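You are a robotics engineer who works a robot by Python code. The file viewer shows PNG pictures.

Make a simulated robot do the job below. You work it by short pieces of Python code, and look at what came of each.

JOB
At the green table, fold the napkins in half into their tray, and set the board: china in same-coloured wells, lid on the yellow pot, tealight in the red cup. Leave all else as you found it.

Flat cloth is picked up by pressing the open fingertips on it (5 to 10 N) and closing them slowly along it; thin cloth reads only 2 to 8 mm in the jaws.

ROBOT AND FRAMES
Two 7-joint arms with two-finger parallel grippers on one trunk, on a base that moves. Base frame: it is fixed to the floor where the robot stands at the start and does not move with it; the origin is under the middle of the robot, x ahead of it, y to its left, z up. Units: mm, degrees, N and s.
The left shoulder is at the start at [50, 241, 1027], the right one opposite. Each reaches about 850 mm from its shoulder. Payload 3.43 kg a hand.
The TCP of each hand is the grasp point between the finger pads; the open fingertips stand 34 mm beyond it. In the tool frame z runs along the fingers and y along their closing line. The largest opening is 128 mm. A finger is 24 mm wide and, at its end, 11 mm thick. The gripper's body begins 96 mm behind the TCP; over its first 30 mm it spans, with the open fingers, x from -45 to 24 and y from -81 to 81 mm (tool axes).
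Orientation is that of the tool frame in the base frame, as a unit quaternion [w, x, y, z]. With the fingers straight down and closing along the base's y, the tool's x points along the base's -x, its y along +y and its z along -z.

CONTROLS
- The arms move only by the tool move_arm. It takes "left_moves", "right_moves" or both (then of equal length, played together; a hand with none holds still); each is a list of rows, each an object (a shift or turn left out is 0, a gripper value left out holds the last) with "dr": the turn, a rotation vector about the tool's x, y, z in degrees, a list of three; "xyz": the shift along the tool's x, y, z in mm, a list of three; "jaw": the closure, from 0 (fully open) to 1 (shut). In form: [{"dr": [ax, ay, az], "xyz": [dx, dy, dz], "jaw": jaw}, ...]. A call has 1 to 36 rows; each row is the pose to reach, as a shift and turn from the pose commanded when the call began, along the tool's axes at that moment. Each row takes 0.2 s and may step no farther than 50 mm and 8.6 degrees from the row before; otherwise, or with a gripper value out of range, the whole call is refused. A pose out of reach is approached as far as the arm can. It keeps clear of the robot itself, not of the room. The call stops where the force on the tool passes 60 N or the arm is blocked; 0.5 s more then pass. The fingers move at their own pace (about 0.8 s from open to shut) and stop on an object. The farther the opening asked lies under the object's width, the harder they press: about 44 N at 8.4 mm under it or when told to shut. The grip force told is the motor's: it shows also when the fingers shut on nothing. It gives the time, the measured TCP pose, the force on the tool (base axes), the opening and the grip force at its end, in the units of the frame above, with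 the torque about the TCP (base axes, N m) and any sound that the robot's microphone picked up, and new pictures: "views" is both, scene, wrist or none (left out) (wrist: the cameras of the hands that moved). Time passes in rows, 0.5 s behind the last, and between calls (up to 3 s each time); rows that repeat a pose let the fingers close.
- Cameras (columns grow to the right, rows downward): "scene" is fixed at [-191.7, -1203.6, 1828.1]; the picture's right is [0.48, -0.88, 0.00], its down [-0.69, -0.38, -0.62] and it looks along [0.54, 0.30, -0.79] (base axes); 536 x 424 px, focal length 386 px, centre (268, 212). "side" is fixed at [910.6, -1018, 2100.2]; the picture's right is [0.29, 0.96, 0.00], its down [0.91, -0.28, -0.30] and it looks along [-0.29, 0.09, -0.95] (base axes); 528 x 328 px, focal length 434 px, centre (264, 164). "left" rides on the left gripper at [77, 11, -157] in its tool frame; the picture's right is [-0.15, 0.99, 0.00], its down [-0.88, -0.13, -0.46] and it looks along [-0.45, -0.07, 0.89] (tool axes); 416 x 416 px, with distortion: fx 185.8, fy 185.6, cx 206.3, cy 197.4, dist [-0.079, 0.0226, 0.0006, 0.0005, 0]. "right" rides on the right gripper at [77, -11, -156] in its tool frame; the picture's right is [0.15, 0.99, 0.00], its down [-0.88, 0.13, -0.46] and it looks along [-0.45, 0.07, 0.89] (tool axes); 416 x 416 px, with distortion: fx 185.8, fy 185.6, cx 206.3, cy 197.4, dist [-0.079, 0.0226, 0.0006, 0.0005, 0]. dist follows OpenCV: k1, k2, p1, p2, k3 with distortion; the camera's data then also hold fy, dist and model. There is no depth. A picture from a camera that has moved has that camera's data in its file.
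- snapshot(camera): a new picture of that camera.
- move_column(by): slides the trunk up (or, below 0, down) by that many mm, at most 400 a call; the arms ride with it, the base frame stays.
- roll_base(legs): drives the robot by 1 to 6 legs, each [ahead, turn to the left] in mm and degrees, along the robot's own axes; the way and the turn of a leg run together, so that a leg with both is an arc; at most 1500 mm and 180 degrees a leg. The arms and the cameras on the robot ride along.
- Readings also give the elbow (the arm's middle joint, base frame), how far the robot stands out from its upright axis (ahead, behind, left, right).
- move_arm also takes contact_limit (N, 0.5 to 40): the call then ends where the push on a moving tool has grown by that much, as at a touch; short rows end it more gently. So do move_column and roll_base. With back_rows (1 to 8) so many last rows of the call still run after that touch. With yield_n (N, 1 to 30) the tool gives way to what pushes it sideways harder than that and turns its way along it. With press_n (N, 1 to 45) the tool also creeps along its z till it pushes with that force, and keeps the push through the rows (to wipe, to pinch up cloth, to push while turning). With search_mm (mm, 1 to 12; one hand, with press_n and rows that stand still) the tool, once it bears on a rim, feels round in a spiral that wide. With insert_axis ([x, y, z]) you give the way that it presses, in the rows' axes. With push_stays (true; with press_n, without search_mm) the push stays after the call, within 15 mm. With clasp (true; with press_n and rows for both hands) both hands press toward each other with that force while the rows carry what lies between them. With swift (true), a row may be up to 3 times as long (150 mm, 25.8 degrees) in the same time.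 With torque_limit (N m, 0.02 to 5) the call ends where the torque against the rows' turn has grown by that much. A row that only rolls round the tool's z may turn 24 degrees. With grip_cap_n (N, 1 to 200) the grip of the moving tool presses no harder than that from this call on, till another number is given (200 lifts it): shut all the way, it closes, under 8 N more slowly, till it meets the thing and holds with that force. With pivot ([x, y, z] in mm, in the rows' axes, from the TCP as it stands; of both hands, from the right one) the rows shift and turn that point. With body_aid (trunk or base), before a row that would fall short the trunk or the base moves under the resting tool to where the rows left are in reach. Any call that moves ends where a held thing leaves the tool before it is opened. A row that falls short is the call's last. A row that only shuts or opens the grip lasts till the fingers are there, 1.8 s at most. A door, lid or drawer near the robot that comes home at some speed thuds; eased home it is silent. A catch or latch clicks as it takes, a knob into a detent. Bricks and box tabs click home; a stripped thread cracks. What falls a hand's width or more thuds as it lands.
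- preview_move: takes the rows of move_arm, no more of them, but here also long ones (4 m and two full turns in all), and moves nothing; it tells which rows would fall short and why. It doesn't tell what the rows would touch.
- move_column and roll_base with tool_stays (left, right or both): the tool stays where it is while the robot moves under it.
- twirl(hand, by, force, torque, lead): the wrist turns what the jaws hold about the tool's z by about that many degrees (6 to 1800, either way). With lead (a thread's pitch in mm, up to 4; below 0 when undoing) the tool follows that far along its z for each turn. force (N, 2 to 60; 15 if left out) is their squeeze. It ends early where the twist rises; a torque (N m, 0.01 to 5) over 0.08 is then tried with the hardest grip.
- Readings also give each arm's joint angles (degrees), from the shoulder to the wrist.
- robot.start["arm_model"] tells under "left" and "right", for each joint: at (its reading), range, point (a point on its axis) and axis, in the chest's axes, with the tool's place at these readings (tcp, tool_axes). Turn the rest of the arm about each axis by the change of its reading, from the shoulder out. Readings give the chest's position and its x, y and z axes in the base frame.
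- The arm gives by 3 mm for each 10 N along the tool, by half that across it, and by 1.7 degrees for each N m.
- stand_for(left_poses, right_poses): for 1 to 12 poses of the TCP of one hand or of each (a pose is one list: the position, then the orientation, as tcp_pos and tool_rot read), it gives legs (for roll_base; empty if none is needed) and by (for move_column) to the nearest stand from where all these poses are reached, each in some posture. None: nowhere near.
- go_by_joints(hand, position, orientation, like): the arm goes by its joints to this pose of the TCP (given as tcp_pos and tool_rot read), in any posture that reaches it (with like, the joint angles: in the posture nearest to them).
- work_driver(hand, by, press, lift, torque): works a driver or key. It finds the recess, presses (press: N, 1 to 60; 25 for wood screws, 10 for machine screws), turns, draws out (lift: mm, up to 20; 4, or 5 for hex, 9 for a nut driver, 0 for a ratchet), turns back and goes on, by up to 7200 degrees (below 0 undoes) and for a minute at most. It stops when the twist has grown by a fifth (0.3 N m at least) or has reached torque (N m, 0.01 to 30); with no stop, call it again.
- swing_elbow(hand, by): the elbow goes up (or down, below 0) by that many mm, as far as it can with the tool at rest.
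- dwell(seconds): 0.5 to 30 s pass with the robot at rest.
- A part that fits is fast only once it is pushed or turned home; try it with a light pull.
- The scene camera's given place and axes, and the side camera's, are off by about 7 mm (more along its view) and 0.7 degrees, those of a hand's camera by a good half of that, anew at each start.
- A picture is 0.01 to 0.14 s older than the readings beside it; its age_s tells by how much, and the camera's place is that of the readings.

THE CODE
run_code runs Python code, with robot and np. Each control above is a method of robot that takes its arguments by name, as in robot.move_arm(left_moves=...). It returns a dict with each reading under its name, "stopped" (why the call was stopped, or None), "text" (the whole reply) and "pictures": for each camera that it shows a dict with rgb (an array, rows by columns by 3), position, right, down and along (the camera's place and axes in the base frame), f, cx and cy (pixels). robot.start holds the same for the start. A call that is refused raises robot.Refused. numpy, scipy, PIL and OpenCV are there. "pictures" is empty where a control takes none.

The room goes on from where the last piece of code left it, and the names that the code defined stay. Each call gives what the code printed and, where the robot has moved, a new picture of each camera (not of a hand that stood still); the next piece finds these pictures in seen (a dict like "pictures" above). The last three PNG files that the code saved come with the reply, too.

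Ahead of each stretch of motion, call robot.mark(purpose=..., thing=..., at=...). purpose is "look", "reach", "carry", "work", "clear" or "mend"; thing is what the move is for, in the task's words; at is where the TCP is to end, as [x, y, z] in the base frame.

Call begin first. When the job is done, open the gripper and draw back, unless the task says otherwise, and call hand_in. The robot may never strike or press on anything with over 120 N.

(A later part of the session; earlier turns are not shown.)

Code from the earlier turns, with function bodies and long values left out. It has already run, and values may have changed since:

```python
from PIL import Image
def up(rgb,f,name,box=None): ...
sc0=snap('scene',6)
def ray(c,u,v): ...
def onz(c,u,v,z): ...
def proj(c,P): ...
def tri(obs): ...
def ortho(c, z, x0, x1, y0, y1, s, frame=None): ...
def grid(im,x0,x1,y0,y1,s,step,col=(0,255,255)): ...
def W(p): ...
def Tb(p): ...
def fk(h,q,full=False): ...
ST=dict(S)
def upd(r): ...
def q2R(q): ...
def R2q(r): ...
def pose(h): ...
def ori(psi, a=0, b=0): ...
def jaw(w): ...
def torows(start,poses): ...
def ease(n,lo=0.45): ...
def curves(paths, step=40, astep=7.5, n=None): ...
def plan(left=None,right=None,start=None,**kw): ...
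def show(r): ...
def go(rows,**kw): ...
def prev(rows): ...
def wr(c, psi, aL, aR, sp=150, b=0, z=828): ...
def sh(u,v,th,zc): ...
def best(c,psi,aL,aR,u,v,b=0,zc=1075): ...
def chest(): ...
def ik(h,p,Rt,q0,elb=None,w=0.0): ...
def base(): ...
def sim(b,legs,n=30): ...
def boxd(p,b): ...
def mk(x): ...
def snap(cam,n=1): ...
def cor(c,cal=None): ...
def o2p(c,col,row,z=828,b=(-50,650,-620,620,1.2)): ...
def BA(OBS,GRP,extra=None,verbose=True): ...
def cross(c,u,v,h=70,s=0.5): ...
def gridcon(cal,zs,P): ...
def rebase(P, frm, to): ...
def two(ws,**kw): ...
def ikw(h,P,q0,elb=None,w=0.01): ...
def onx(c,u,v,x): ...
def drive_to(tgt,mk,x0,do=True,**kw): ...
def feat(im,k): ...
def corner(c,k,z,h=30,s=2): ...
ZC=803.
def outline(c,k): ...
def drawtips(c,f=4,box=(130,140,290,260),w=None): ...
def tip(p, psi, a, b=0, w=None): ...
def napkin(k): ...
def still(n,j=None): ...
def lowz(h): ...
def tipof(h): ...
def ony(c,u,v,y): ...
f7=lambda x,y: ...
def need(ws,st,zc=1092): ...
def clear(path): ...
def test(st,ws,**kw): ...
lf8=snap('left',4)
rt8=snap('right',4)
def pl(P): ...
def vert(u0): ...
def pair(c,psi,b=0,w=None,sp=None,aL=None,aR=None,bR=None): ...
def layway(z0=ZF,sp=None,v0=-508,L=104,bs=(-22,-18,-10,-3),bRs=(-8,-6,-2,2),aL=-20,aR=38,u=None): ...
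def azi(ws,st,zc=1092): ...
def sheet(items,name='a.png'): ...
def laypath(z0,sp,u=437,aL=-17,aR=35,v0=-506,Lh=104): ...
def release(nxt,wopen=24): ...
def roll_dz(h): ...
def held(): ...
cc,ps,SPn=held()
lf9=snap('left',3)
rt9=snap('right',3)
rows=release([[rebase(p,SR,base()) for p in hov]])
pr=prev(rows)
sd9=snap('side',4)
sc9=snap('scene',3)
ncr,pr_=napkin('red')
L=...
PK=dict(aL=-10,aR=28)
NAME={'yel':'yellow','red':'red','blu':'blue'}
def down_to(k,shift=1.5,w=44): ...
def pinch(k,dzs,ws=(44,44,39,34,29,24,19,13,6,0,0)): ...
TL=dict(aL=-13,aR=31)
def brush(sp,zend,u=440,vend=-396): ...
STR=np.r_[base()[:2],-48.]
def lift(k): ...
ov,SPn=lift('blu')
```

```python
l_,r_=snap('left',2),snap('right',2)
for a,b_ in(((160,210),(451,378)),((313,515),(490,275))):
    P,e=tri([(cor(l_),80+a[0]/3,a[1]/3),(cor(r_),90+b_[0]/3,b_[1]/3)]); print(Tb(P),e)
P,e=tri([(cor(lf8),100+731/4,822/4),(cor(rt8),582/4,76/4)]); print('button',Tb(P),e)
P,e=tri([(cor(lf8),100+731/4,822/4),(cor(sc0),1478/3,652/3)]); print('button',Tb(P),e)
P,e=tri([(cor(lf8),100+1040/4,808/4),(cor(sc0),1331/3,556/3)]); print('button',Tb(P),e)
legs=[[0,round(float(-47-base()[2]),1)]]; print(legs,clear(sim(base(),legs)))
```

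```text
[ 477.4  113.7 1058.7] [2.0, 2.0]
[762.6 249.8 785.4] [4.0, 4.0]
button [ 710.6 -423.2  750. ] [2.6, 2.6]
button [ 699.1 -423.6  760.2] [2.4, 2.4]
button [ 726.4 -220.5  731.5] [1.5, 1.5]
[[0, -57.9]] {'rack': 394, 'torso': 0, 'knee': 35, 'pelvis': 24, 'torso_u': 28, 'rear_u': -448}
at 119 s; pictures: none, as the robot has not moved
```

```python
robot.mark(purpose='carry',thing='blue napkin',at=[float(x) for x in ov[0][0]])
r=upd(robot.roll_base(legs=legs)); show(r); assert r['stopped'] is None
cc,ps,sp=held(); print(cc,ps,sp)
L=brush(SPn,831,u=439); print(need(L,base()),azi(L,base()))
rows=two(L,step=17,astep=4.5); pr=prev(rows); assert 'every row' in pr['text']
robot.mark(purpose='work',thing='blue napkin',at=[float(x) for x in L[-1][0][0]])
r=go(rows); print(tipof('left'),tipof('right'))
lf9=snap('left',3); rt9=snap('right',3); sd9=snap('side',4); sc9=snap('scene',3)
sheet([(lf9,2.5,(0,0,330,300)),(rt9,2.5,(100,0,416,300))],'a.png'); sheet([(sd9,5,(20,150,180,328)),(sc9,5,(386,170,536,340))],'b.png')
```

```text
t 125.4 stopped: stopped in leg 1: the robot was blocked (the scanner: something stands in the base's way); the commanded pose is now the measured one
  left T [ 611.4 -116.6 1032.7] F [0.5, -2.4, 0.6] w 1.9 g 37.9 q [110.5, 19.4, -107.7, 38.9, -72.9, 71.5, -110.7] elb [ 258.7   80.  1191. ]
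  right T [ 464.6 -216.7 1033.3] F [-1.4, -1.3, -4.1] w 1.6 g 43.7 q [111.6, -0.9, -97.2, 63.9, -91.3, 67.6, 16.0] elb [ 119.6 -445.3 1204. ]
  base T [-149.5 -146.4] -15.5 chest [174.0, -945.2, 1092.6] out [760.0, 280.0, 390.0, 290.0]
Traceback (most recent call last):
  File "code58", line 3, in <module>
    r=upd(robot.roll_base(legs=legs)); show(r); assert r['stopped'] is None
                                                       ^^^^^^^^^^^^^^^^^^^^
AssertionError
at 125 s; pictures: scene, right, left, side
```

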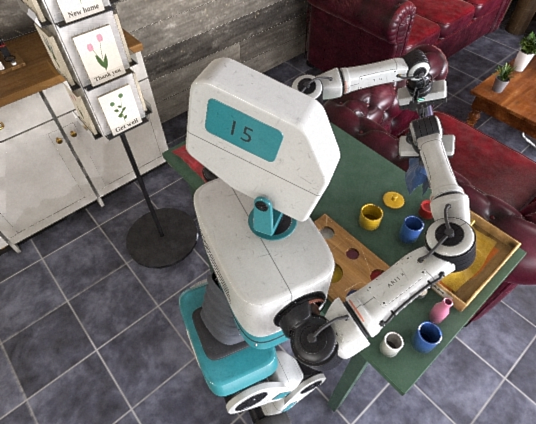

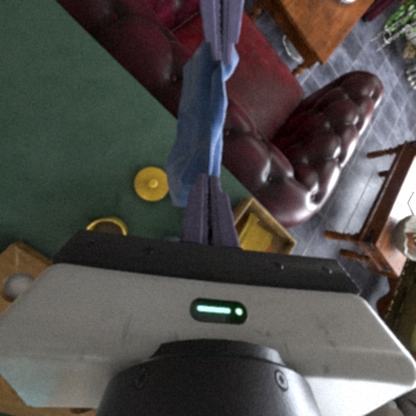

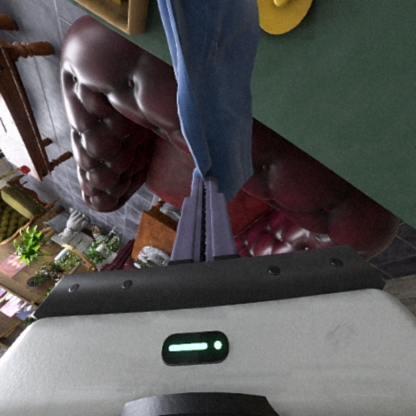

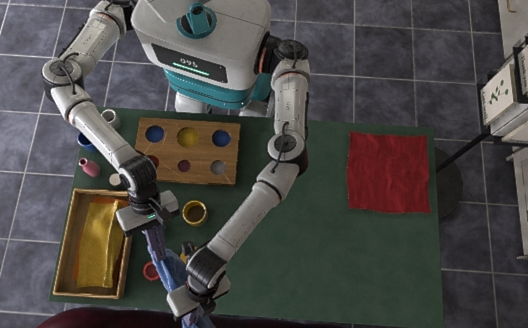

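```python
def corner_gap(path): return round(float(np.min(-path[:,0]-106*np.cos(np.radians(path[:,2]))-177*abs(np.sin(np.radians(path[:,2]))))),1)
legs,path=drive_to(np.array([-208,-178,-46.]),lambda x:[[0,x[0]],[x[1],38],[0,x[2]]],[24,-67,-92]); print(corner_gap(path[5:]))
robot.mark(purpose='mend',thing='blue napkin',at=[float(x) for x in ov[0][0]])
r=upd(robot.roll_base(legs=legs)); show(r); print(held())
```

```text
[[0.0, 24.9], [-67.7, 38.0], [0.0, -93.4]] [-208. -178.  -46.] {'rack': 94, 'torso': 0, 'knee': 37, 'pelvis': 83, 'torso_u': 11, 'rear_u': -508}
3.0
t 132.9 stopped: None
  left T [ 489.9 -482.1 1033.1] F [-1.1, -1.4, 0.6] w 1.9 g 38.5 q [110.5, 19.6, -107.4, 39.0, -72.9, 71.5, -110.9] elb [ 258.4 -151.1 1191. ]
  right T [ 314.6 -508.8 1033.1] F [-1.4, -1.7, -4.4] w 1.6 g 43.6 q [111.6, -0.9, -97.2, 63.9, -91.4, 67.7, 16.2] elb [ -95.3 -564.  1204. ]
  base T [-210.2 -179.6] -41.5 chest [107.9, -954.8, 1092.6] out [760.0, 280.0, 390.0, 290.0]
(array([ 416. , -504.8, 1004. ]), np.float64(6.992273089410687), np.float64(167.6092370199629))
at 133 s; pictures: scene, right, left, side
```

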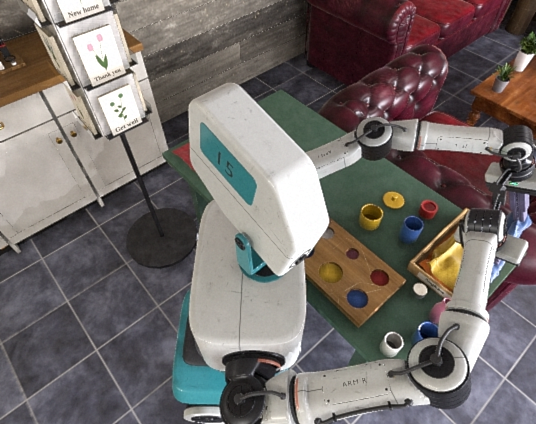

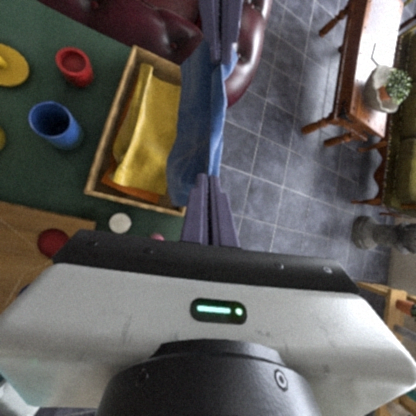

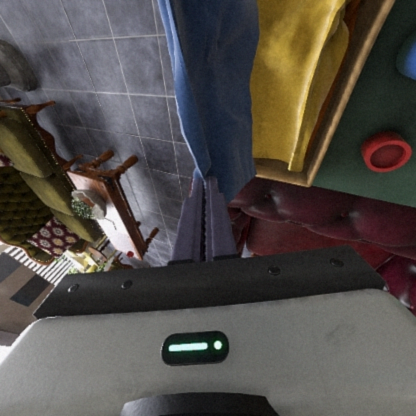

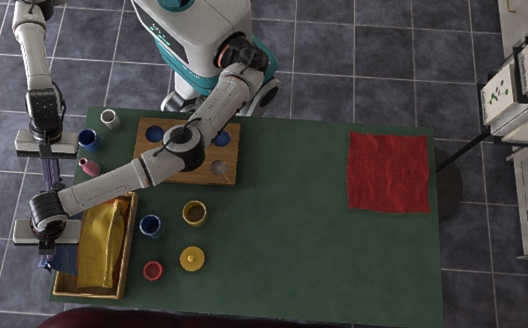

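```python
def brush(sp,zend,u=440,vend=-396):
    cs=[[-562,950,-32,-18],[-570,918,-34,-20],[-550,905,-32,-19],[-505,899,-27,-14],[-462,881,-20,-8],[-426,856,-12,-3],[vend,zend,-6,0]]
    return [pair([u,v,z],0,b=b,bR=br,sp=sp,**TL) for v,z,b,br in cs]
for TL in(dict(aL=-17,aR=35),dict(aL=-20,aR=37)):
    for th in(base()[2],-45,-47):
        s2=np.r_[base()[:2],th]; L=brush(SPn,831,u=439); print(TL,th,need(L,s2),azi(L,s2),test(s2,L,step=17,astep=4.5))
```

```text
{'aL': -17, 'aR': 35} -41.46840180816096 [608. 547.] [ 4.  3.  4.  7.  8. 10. 12.] (19, 'every row is in reach')
{'aL': -17, 'aR': 35} -45 [594. 561.] [10.  9. 10. 12. 14. 15. 17.] (18, 'every row is in reach')
{'aL': -17, 'aR': 35} -47 [586. 569.] [14. 13. 14. 15. 17. 18. 20.] (18, 'every row is in reach')
{'aL': -20, 'aR': 37} -41.46840180816096 [600. 539.] [ 2.  2.  3.  5.  7.  8. 10.] (19, 'every row is in reach')
{'aL': -20, 'aR': 37} -45 [585. 553.] [ 8.  7.  8. 10. 12. 14. 16.] (18, 'every row is in reach')
{'aL': -20, 'aR': 37} -47 [577. 561.] [11. 11. 12. 14. 15. 17. 19.] (18, 'every row is in reach')
at 134 s; pictures: scene, side
```

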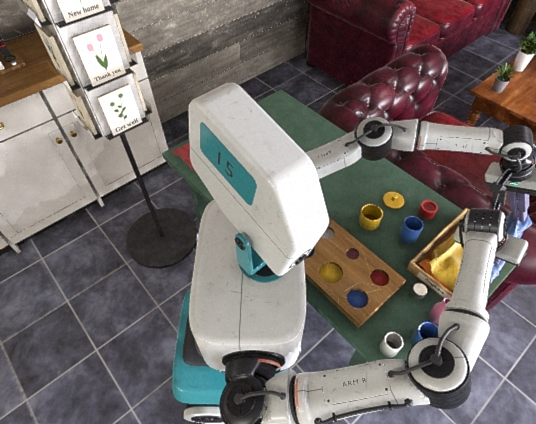

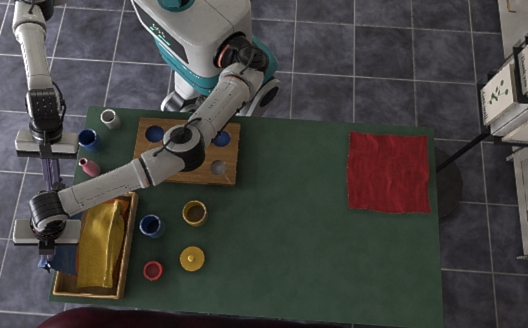

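```python
TL=dict(aL=-20,aR=36)
def brush(sp,zend,u=440,vend=-396):
    cs=[[-556,950,-35,-20],[-566,918,-37,-22],[-548,905,-34,-20],[-505,899,-28,-15],[-462,881,-21,-9],[-426,856,-13,-5],[vend,zend,-7,-3]]
    return [pair([u,v,z],0,b=b,bR=br,sp=sp,**TL) for v,z,b,br in cs]
L=brush(167.5,831,u=439); print(need(L,base()),azi(L,base()))
rows=two(L,step=16,astep=4); pr=prev(rows); assert 'every row' in pr['text']
robot.mark(purpose='work',thing='blue napkin',at=[float(x) for x in L[-1][0][0]])
r=go(rows); print(tipof('left'),tipof('right'))
lf9=snap('left',3); rt9=snap('right',3); sd9=snap('side',4); sc9=snap('scene',3)
sheet([(lf9,2.5,(0,0,330,300)),(rt9,2.5,(100,0,416,300))],'a.png'); sheet([(sd9,5,(20,150,180,328)),(sc9,5,(386,170,536,340))],'b.png')
```

```text
[587. 541.] [ 4.  3.  4.  6.  8. 10. 12.]
19 rows: every row is in reach
t 138.6 stopped: None
  left T [ 511.  -391.9  867.7] F [0.1, -1.2, 0.7] w 1.9 g 38.0 q [103.3, 29.4, -119.9, 58.0, -84.2, 63.0, -108.9] elb [ 285.8 -107.6 1146. ]
  right T [ 335.5 -394.6  865.3] F [-1.7, -1.0, -3.3] w 1.6 g 43.7 q [95.1, -9.5, -103.9, 68.7, -108.2, 52.3, 46.8] elb [ -54.9 -538.  1114. ]
  base T [-210.2 -179.6] -41.5 chest [108.0, -954.8, 1091.7] out [710.0, 280.0, 450.0, 300.0]
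[ 522.7 -395.8  836. ] [ 355.6 -396.   837.9]
at 139 s; pictures: scene, right, left, side, a.png, b.png
```

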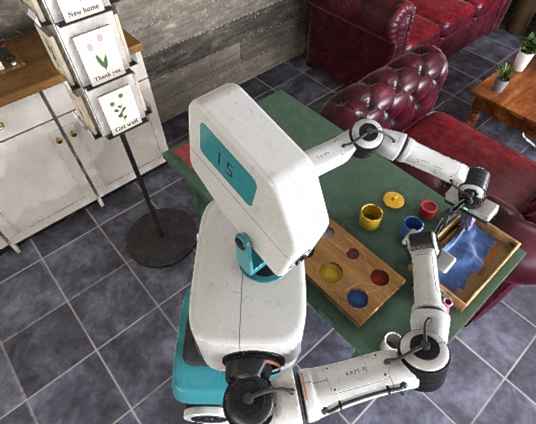

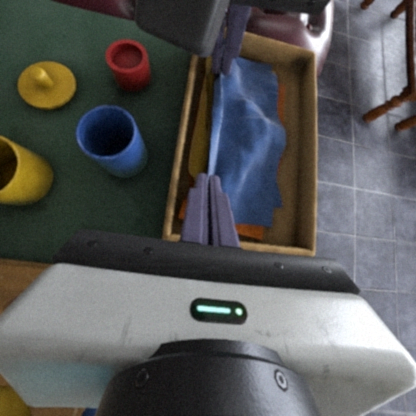

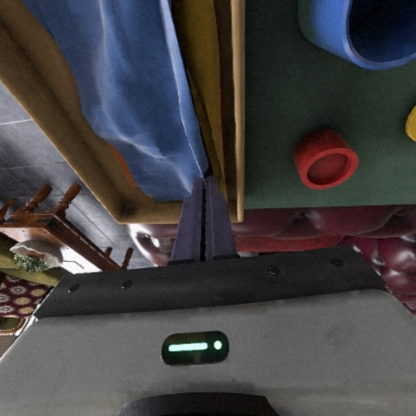

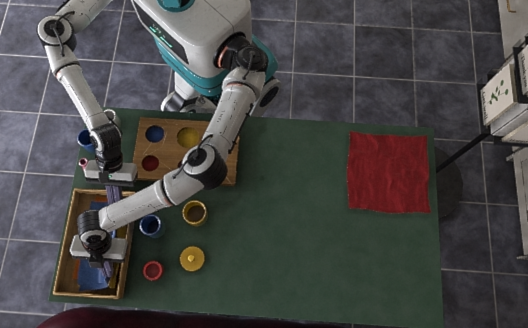

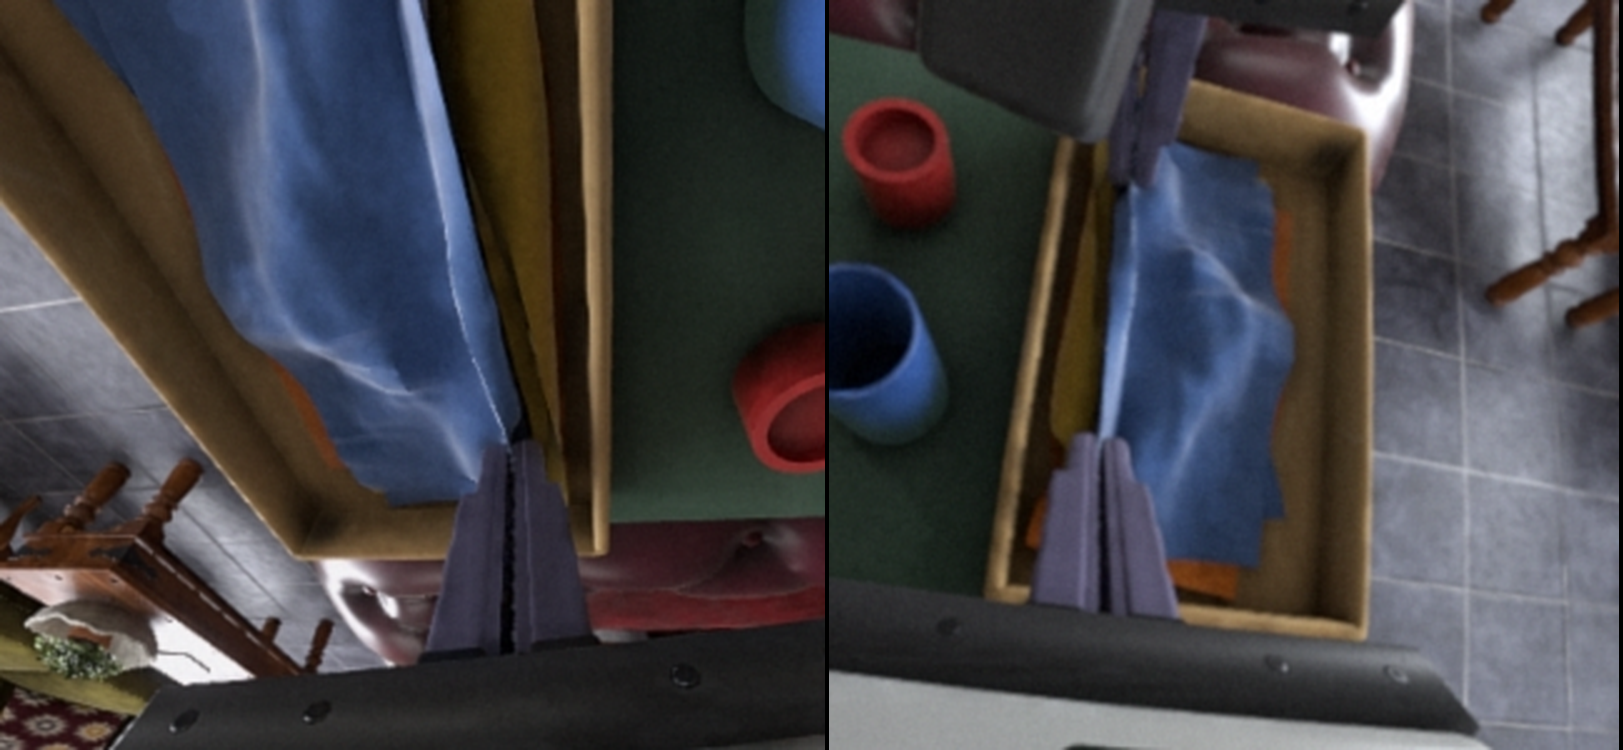

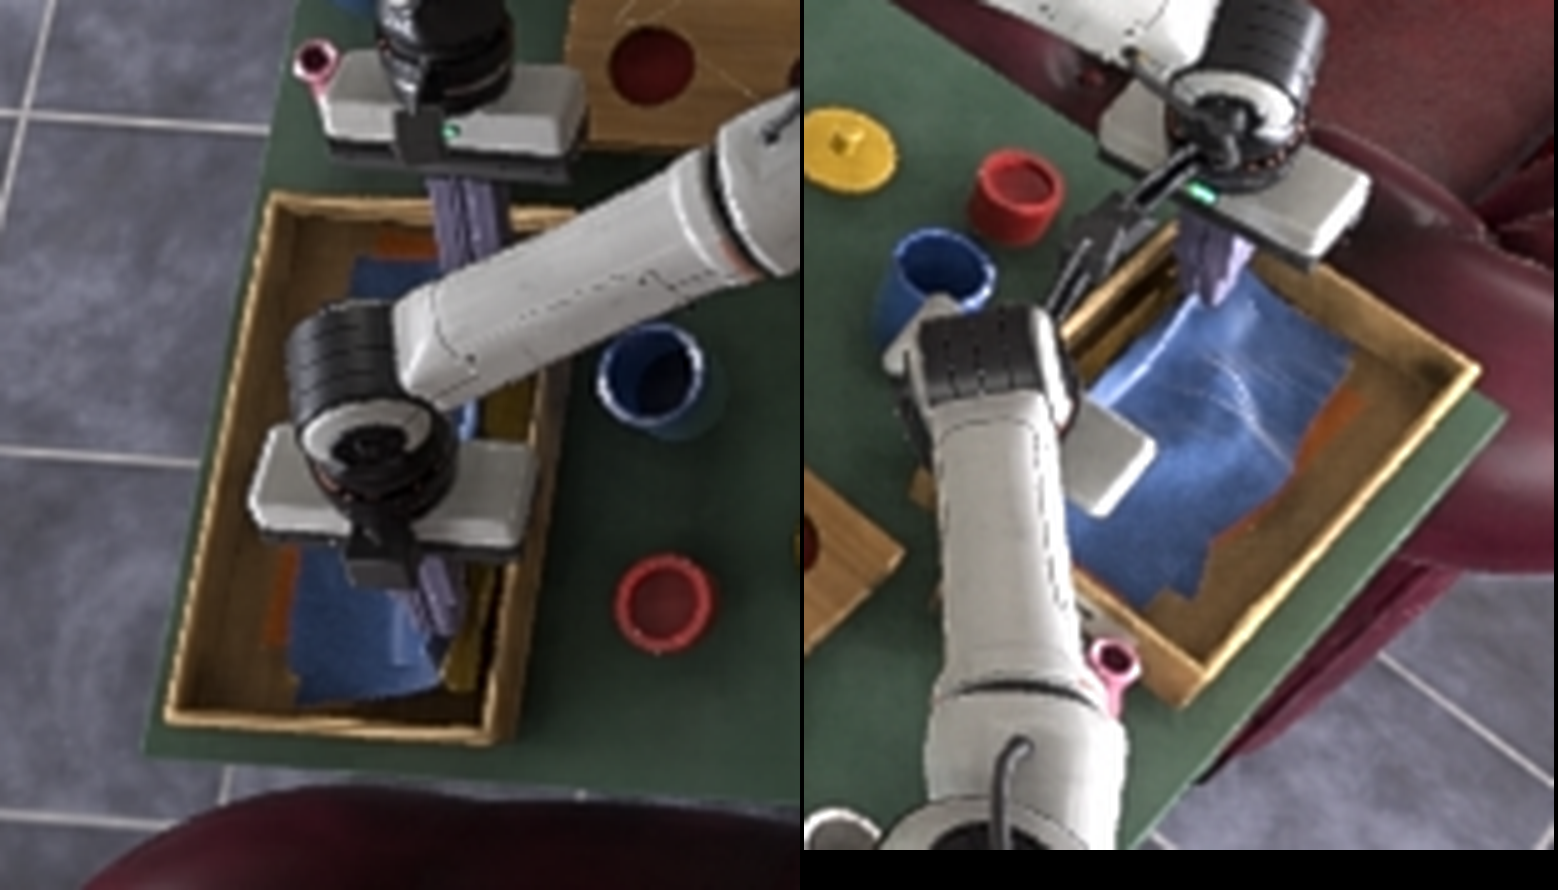

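```python
def release(nxt,wopen=24,b=-7,bR=-3):
    tl,tr=tipof('left'),tipof('right'); u=(tl[0]+tr[0])/2; v=(tl[1]+tr[1])/2; sp=abs(tl[0]-tr[0]); z=min(lowz('left'),lowz('right'))
    k=dict(sp=sp,b=b,bR=bR,w=wopen,**TL)
    a=pair([u,v+2,z],0,**k); b_=pair([u,v+4,z+1],0,**k)
    rest=curves([[(*b_[i][:2],None),pair([u,v+7,z+40],0,**k)[i],pair([u-10,v+2,935],0,**k)[i]]+[w[i] for w in nxt] for i in(0,1)],step=30,astep=6)
    return {h+'_moves':torows(pose(h),[a[i],b_[i],b_[i]]+rest[i]) for i,h in enumerate(('left','right'))}
PK=dict(aL=-16,aR=34)
SR=np.array([-195,-168,33.])
hov=pair([ncr[0]-5,ncr[1]-25,945],pr_,w=44,**PK)
for th in(29,33,37):
    s2=np.r_[SR[:2],th]; ws=[hov,pair([*ncr,850],pr_,**PK),pair([*ncr,799],pr_,**PK),pair([*ncr,925],pr_,**PK)]; print(th,need(ws,s2),azi(ws,s2))
rows=release([[rebase(p,SR,base()) for p in hov]]); pr=prev(rows); assert 'every row' in pr['text']
robot.mark(purpose='clear',thing='blue napkin',at=[float(x) for x in rebase(hov[0],SR,base())[0]])
r=go(rows)
lfE=snap('left',6); rtE=snap('right',6)
sheet([(lfE,2.5,(0,0,330,300)),(rtE,2.5,(100,0,416,300))],'a.png')
legs,path=drive_to(SR,lambda x:[[0,x[0]],[x[1],x[2]]],[82,22,-8]); print(corner_gap(path))
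```

```text
29 [563. 568.] [13. 18. 19. 19.]
33 [579. 553.] [ 7. 12. 12. 12.]
37 [595. 537.] [1. 5. 6. 6.]
11 rows: every row is in reach
t 142.0 stopped: None
  left T [ 489.3 -346.6  979.6] F [0.0, -0.2, 0.1] w 43.7 g 0.1 q [113.9, 27.3, -118.3, 53.5, -79.0, 86.8, -101.0] elb [ 271.  -107.9 1197.9]
  right T [ 317.4 -395.   979.9] F [-0.7, -2.2, -3.0] w 43.7 g 0.0 q [101.8, -3.0, -90.5, 68.3, -88.1, 60.7, 16.6] elb [ -77.8 -564.9 1155. ]
  base T [-210.2 -179.6] -41.5 chest [108.0, -954.8, 1092.0] out [690.0, 280.0, 440.0, 290.0]
[[0.0, 83.3], [19.2, -8.8]] [-195. -168.   33.] {'rack': 107, 'torso': 21, 'knee': 51, 'pelvis': 96, 'torso_u': -24, 'rear_u': -510}
9.6
at 142 s; pictures: scene, right, left, side, a.png
```

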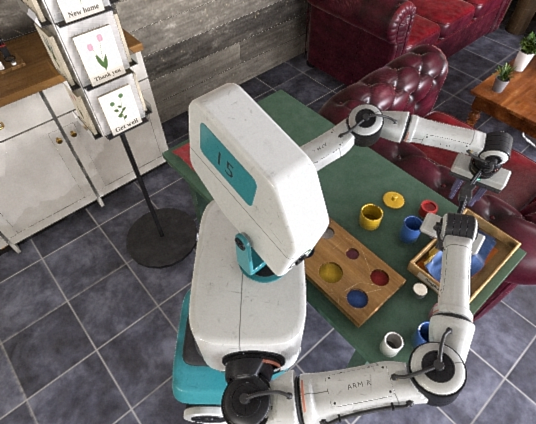

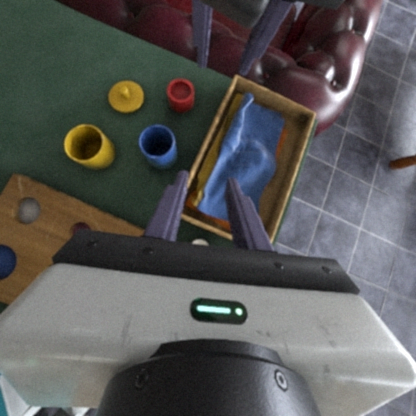

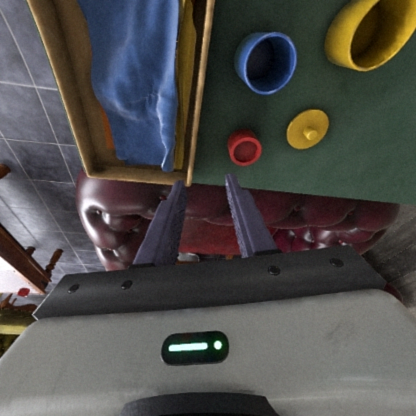

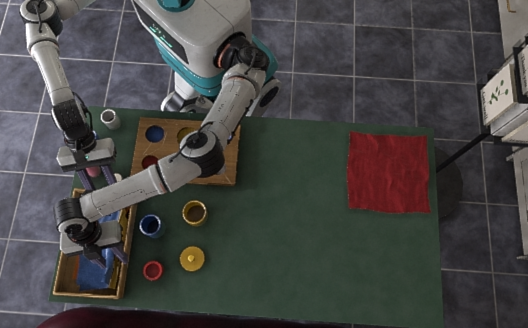

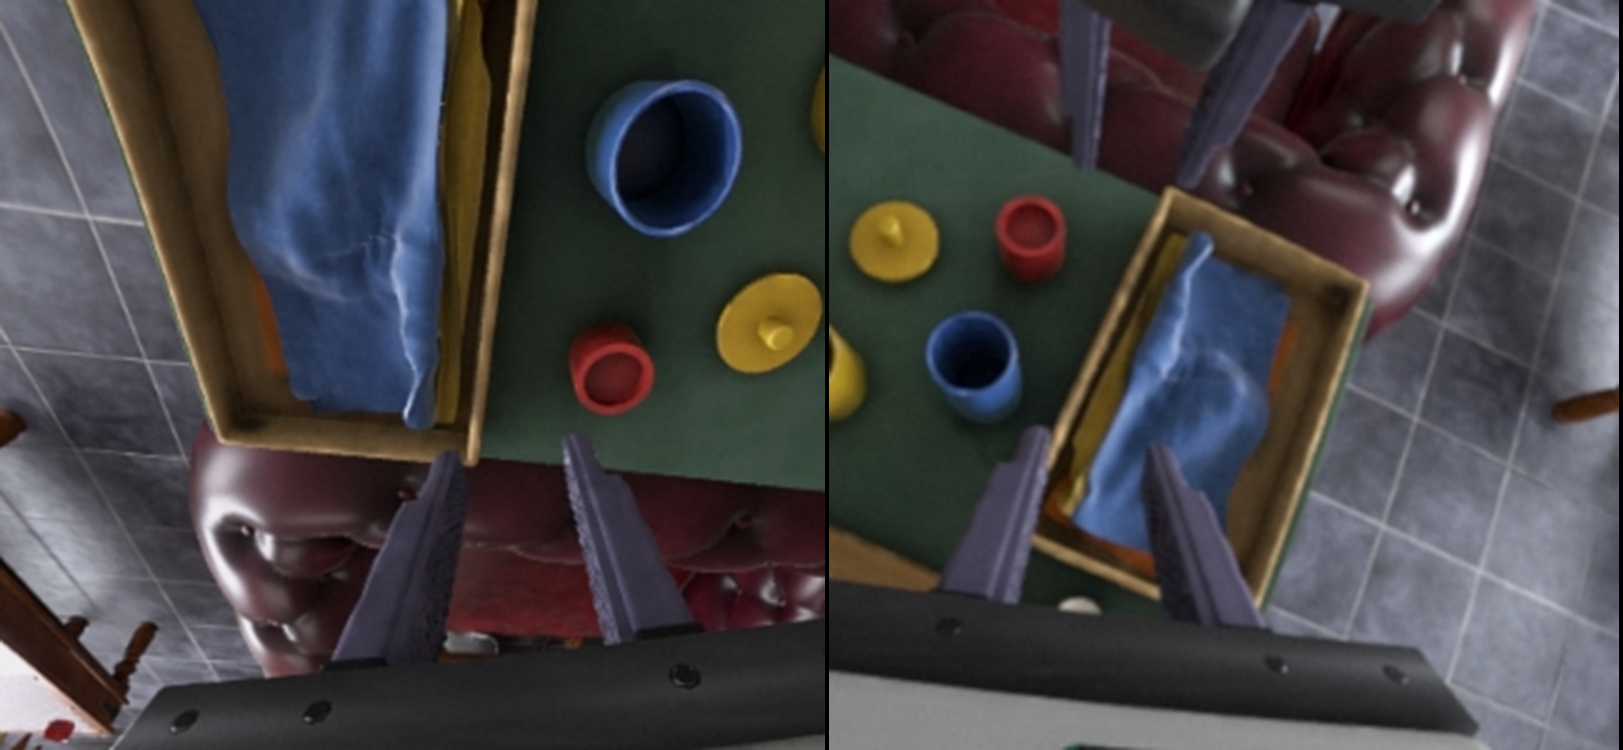

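```python
sheet([(lfE,5,(60,0,210,190)),(rtE,6,(170,70,310,240))],'b.png')
b=(280,600,-545,-345,2.6); sdE=snap('side',6)
Image.fromarray(np.hstack([grid(ortho(cor(c_),825,*b,frame=W),*b,50) for c_ in(sdE,lfE,rtE)])).save('a.png')
for nm,a,b_ in(('ridge far end',(413,424),(1203-828,234)),('far corner top',(292,397),(1289-828,296)),('far corner 2',(312,410),(1276-828,281)),('wrinkle',(275,258),(1252-828,380)),('ridge mid',(395,235),(1180-828,352))):
    P,e=tri([(cor(lfE),a[0]/2.5,a[1]/2.5),(cor(rtE),100+b_[0]/2.5,b_[1]/2.5)]); print(nm,Tb(P),e)
```

```text
ridge far end [ 521.9 -395.7  888.6] [0.4, 0.4]
far corner top [ 538.5 -476.5  848.5] [0.3, 0.3]
far corner 2 [ 541.3 -461.9  855. ] [1.3, 1.3]
wrinkle [ 448.3 -465.6  870.1] [1.3, 1.3]
ridge mid [ 420.6 -405.3  914.4] [4.5, 4.5]
at 142 s; pictures: b.png, a.png
```

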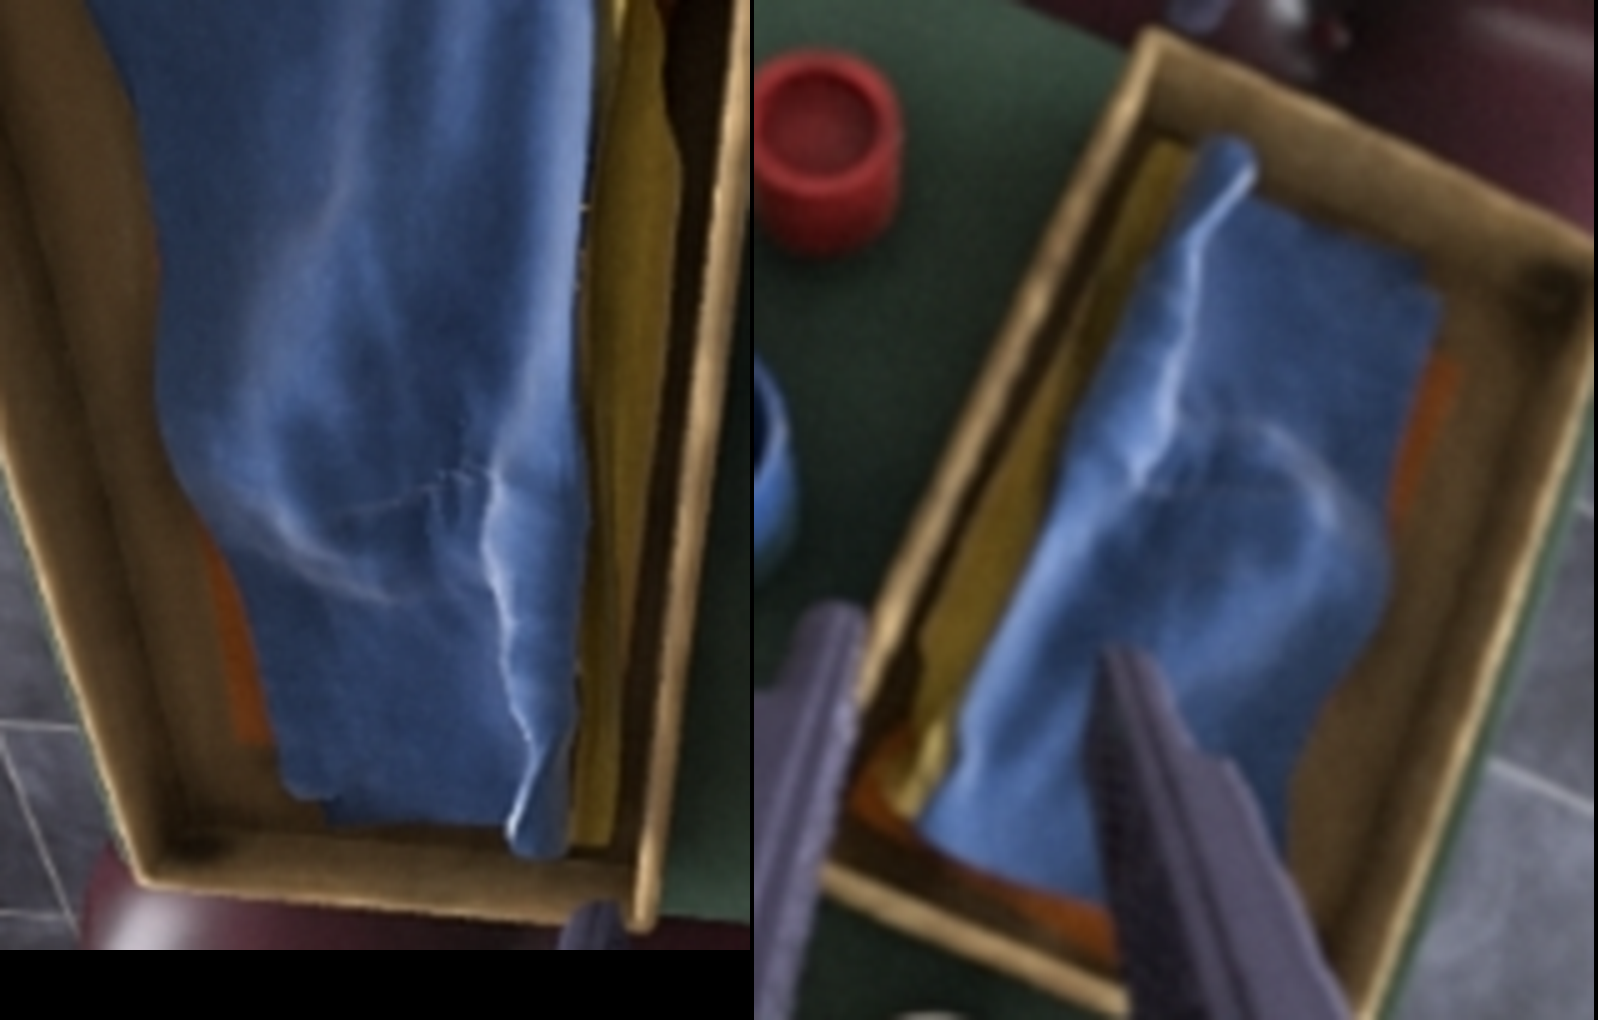

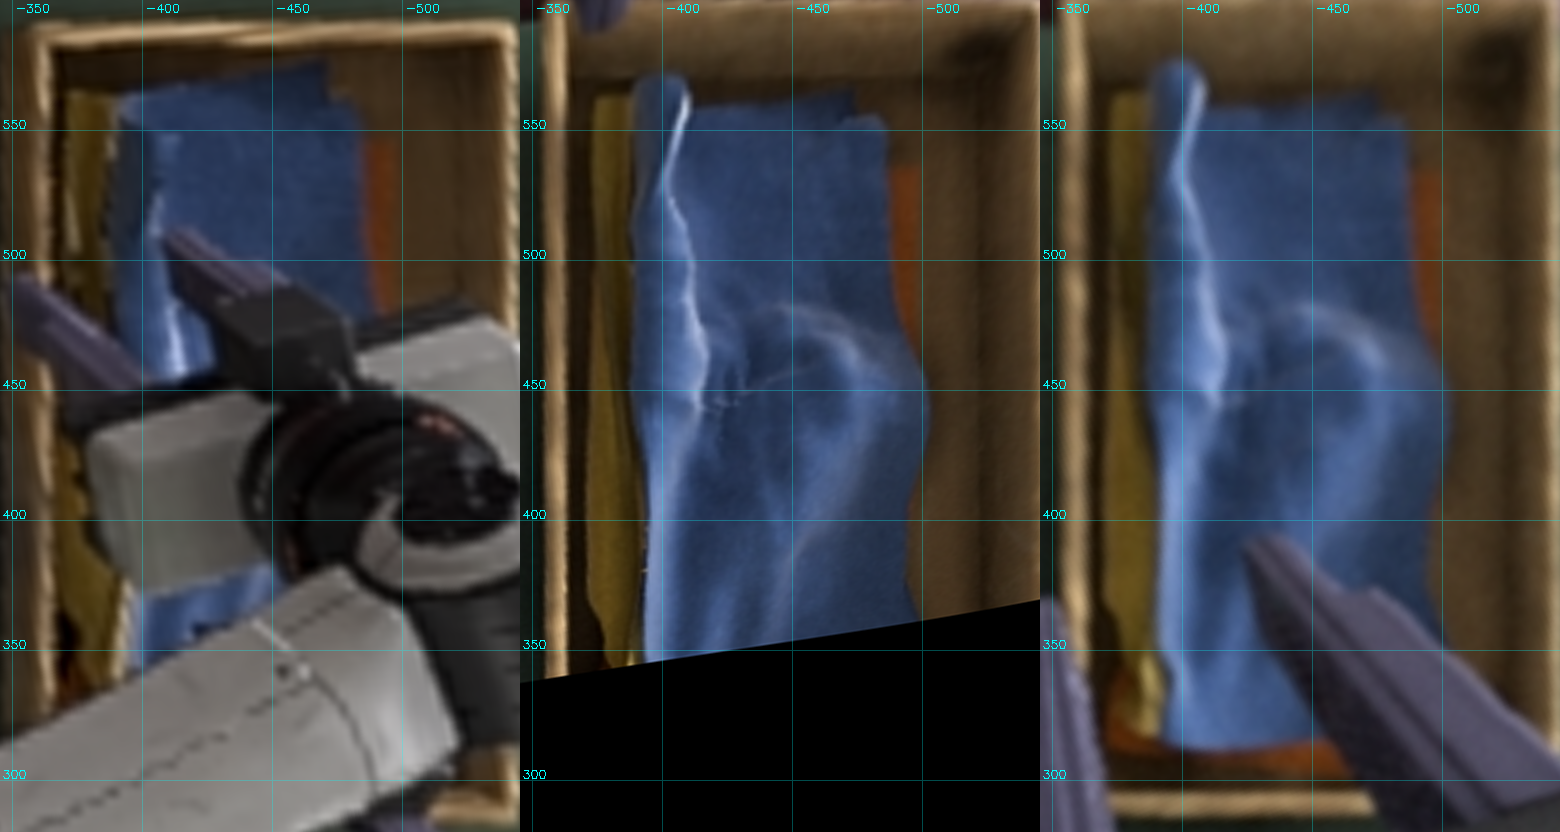

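```python
TL=dict(aL=-18,aR=36)
def stroke(cs,nxt,u=441,w=6):
    ws=[pair([u,v,z],0,b=b,bR=br,sp=168,w=w,**TL) for v,z,b,br in cs]
    a=curves([[(*pose(h),None)]+[x[i] for x in ws[:2]] for i,h in enumerate(('left','right'))],step=28,astep=6)
    m=curves([[x[i] for x in ws[1:-1]] for i in(0,1)],step=9)
    e=curves([[x[i] for x in ws[-2:]]+[x[i] for x in nxt] for i in(0,1)],step=28,astep=6)
    return {h+'_moves':torows(pose(h),a[i]+m[i]+e[i]) for i,h in enumerate(('left','right'))}
rows=stroke([[-436,890,-10,-3],[-436,846,-10,-3],[-408,841,-8,-2],[-388,836,-4,0],[-381,832,-2,0],[-380,885,-2,0]],[[rebase(p,SR,base()) for p in hov]])
pr=prev(rows); assert 'every row' in pr['text']
robot.mark(purpose='work',thing='blue napkin',at=[float(x) for x in pair([441,-381,832],0,**TL)[0][0]])
r=go(rows,contact_limit=12) if False else go(rows)
lfE=snap('left',6); rtE=snap('right',6); sdE=snap('side',6)
b=(280,600,-545,-345,2.6)
Image.fromarray(np.hstack([grid(ortho(cor(c_),825,*b,frame=W),*b,50) for c_ in(sdE,lfE,rtE)])).save('a.png')
```

```text
20 rows: every row is in reach
t 146.6 stopped: None
  left T [ 489.8 -344.5  981.6] F [-0.3, -1.1, 0.0] w 43.7 g 0.0 q [114.3, 27.7, -118.5, 54.1, -79.0, 86.7, -101.6] elb [ 271.2 -105.6 1200. ]
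  right T [ 316.9 -395.6  980.1] F [-1.5, -1.5, -1.8] w 44.3 g 0.2 q [100.7, -2.5, -89.1, 68.6, -88.8, 61.1, 16.1] elb [ -78.1 -567.1 1150. ]
  base T [-210.2 -179.6] -41.5 chest [108.1, -954.7, 1092.4] out [690.0, 280.0, 440.0, 290.0]
at 147 s; pictures: scene, side, a.png
```

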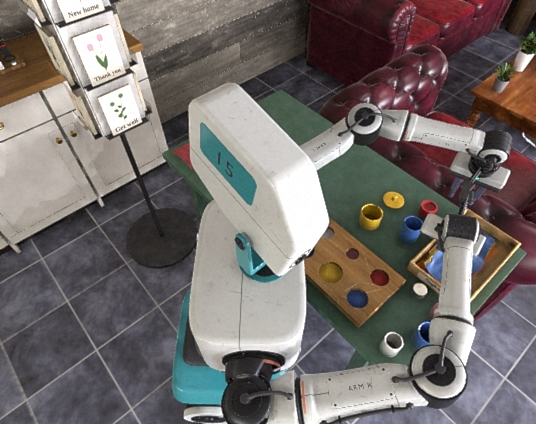

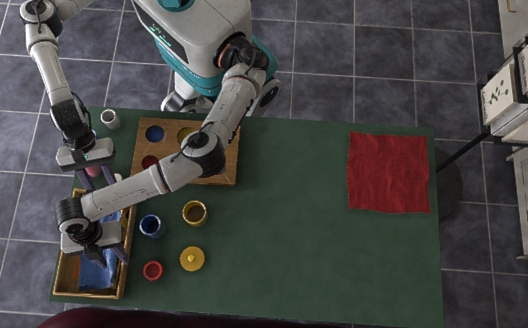

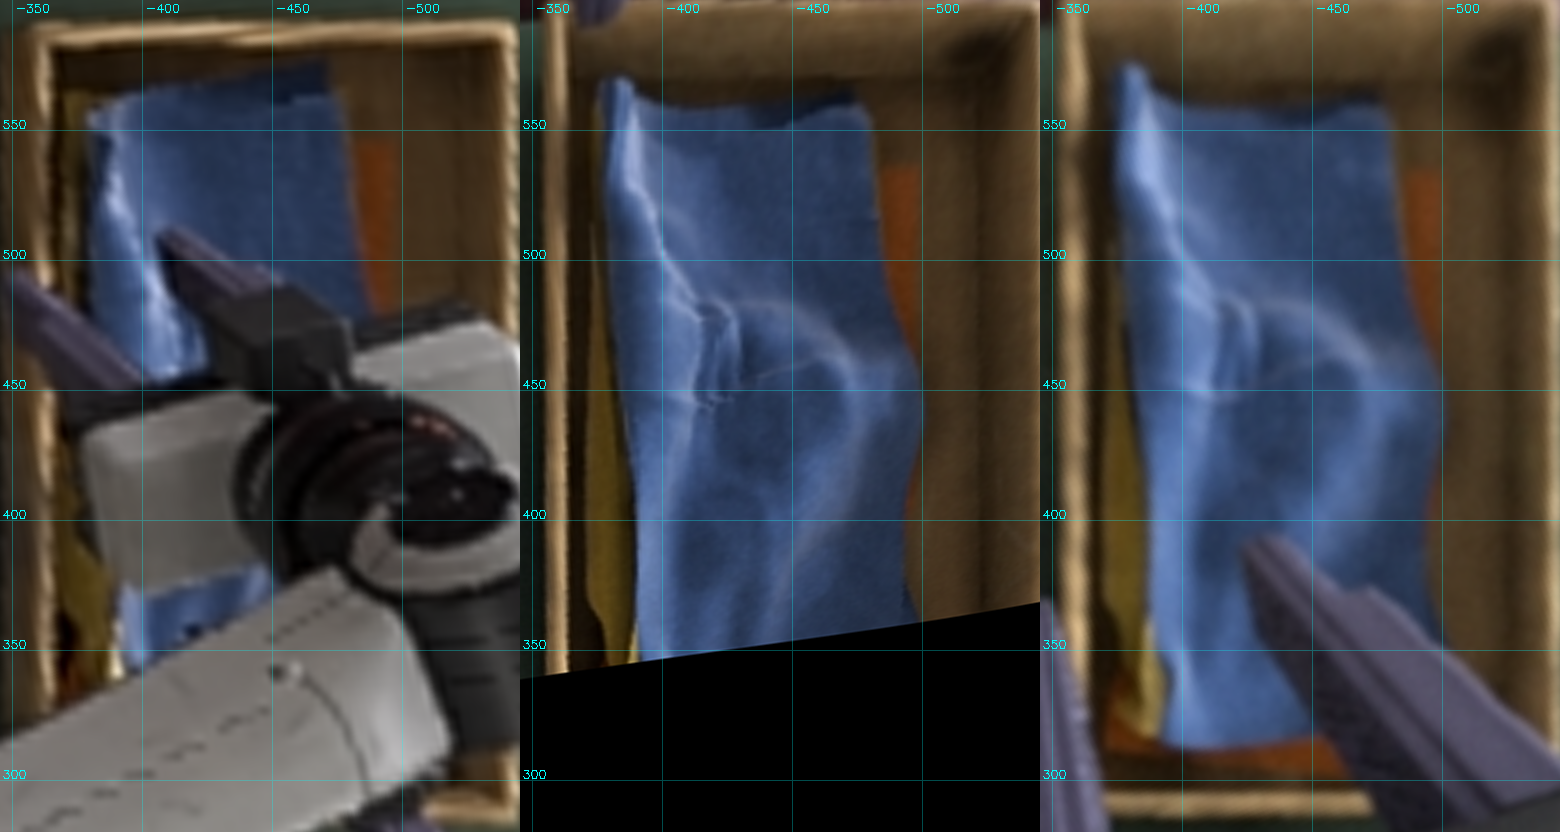

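```python
robot.mark(purpose='reach',thing='red napkin',at=[float(x) for x in hov[0][0]])
legs=[[0,80.0],[19,-7.0]]
r=upd(robot.roll_base(legs=legs)); show(r)
ws=[pair([*ncr,850],pr_,**PK),pair([*ncr,799],pr_,**PK),pair([*ncr,925],pr_,**PK)]; print(need(ws,base()),azi(ws,base()))
for pk in(dict(aL=-10,aR=28),dict(aL=-13,aR=31)):
    ws=[pair([*ncr,850],pr_,**pk),pair([*ncr,799],pr_,**pk),pair([*ncr,925],pr_,**pk)]; print(pk,need(ws,base()),azi(ws,base()))
sdF=snap('side',8); scF=snap('scene',8)
b=(280,600,-545,-345,2.6)
Image.fromarray(np.hstack([grid(ortho(cor(c_),825,*b,frame=W),*b,50) for c_ in(sdF,scF)])).save('a.png')
sheet([(sdF,7,(45,180,150,305)),(scF,7,(400,200,530,320))],'b.png')
```

```text
t 151.2 stopped: None
  left T [187.9 439.7 981.1] F [0.8, -0.1, -0.1] w 43.7 g 0.1 q [114.2, 27.8, -118.3, 54.2, -79.0, 86.6, -101.5] elb [-108.1  308.9 1200. ]
  right T [181.3 259.8 980.2] F [1.5, -3.7, -1.8] w 44.3 g 0.0 q [100.7, -2.6, -89.2, 68.6, -88.9, 61.2, 16.3] elb [ 219.3 -169.1 1150. ]
  base T [-192.  -167.4] 30.3 chest [126.9, -951.0, 1092.4] out [690.0, 280.0, 440.0, 290.0]
[565. 562.] [16. 16. 17.]
{'aL': -10, 'aR': 28} [584. 586.] [23. 23. 24.]
{'aL': -13, 'aR': 31} [574. 574.] [19. 20. 20.]
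at 151 s; pictures: scene, right, left, side, a.png, b.png
```

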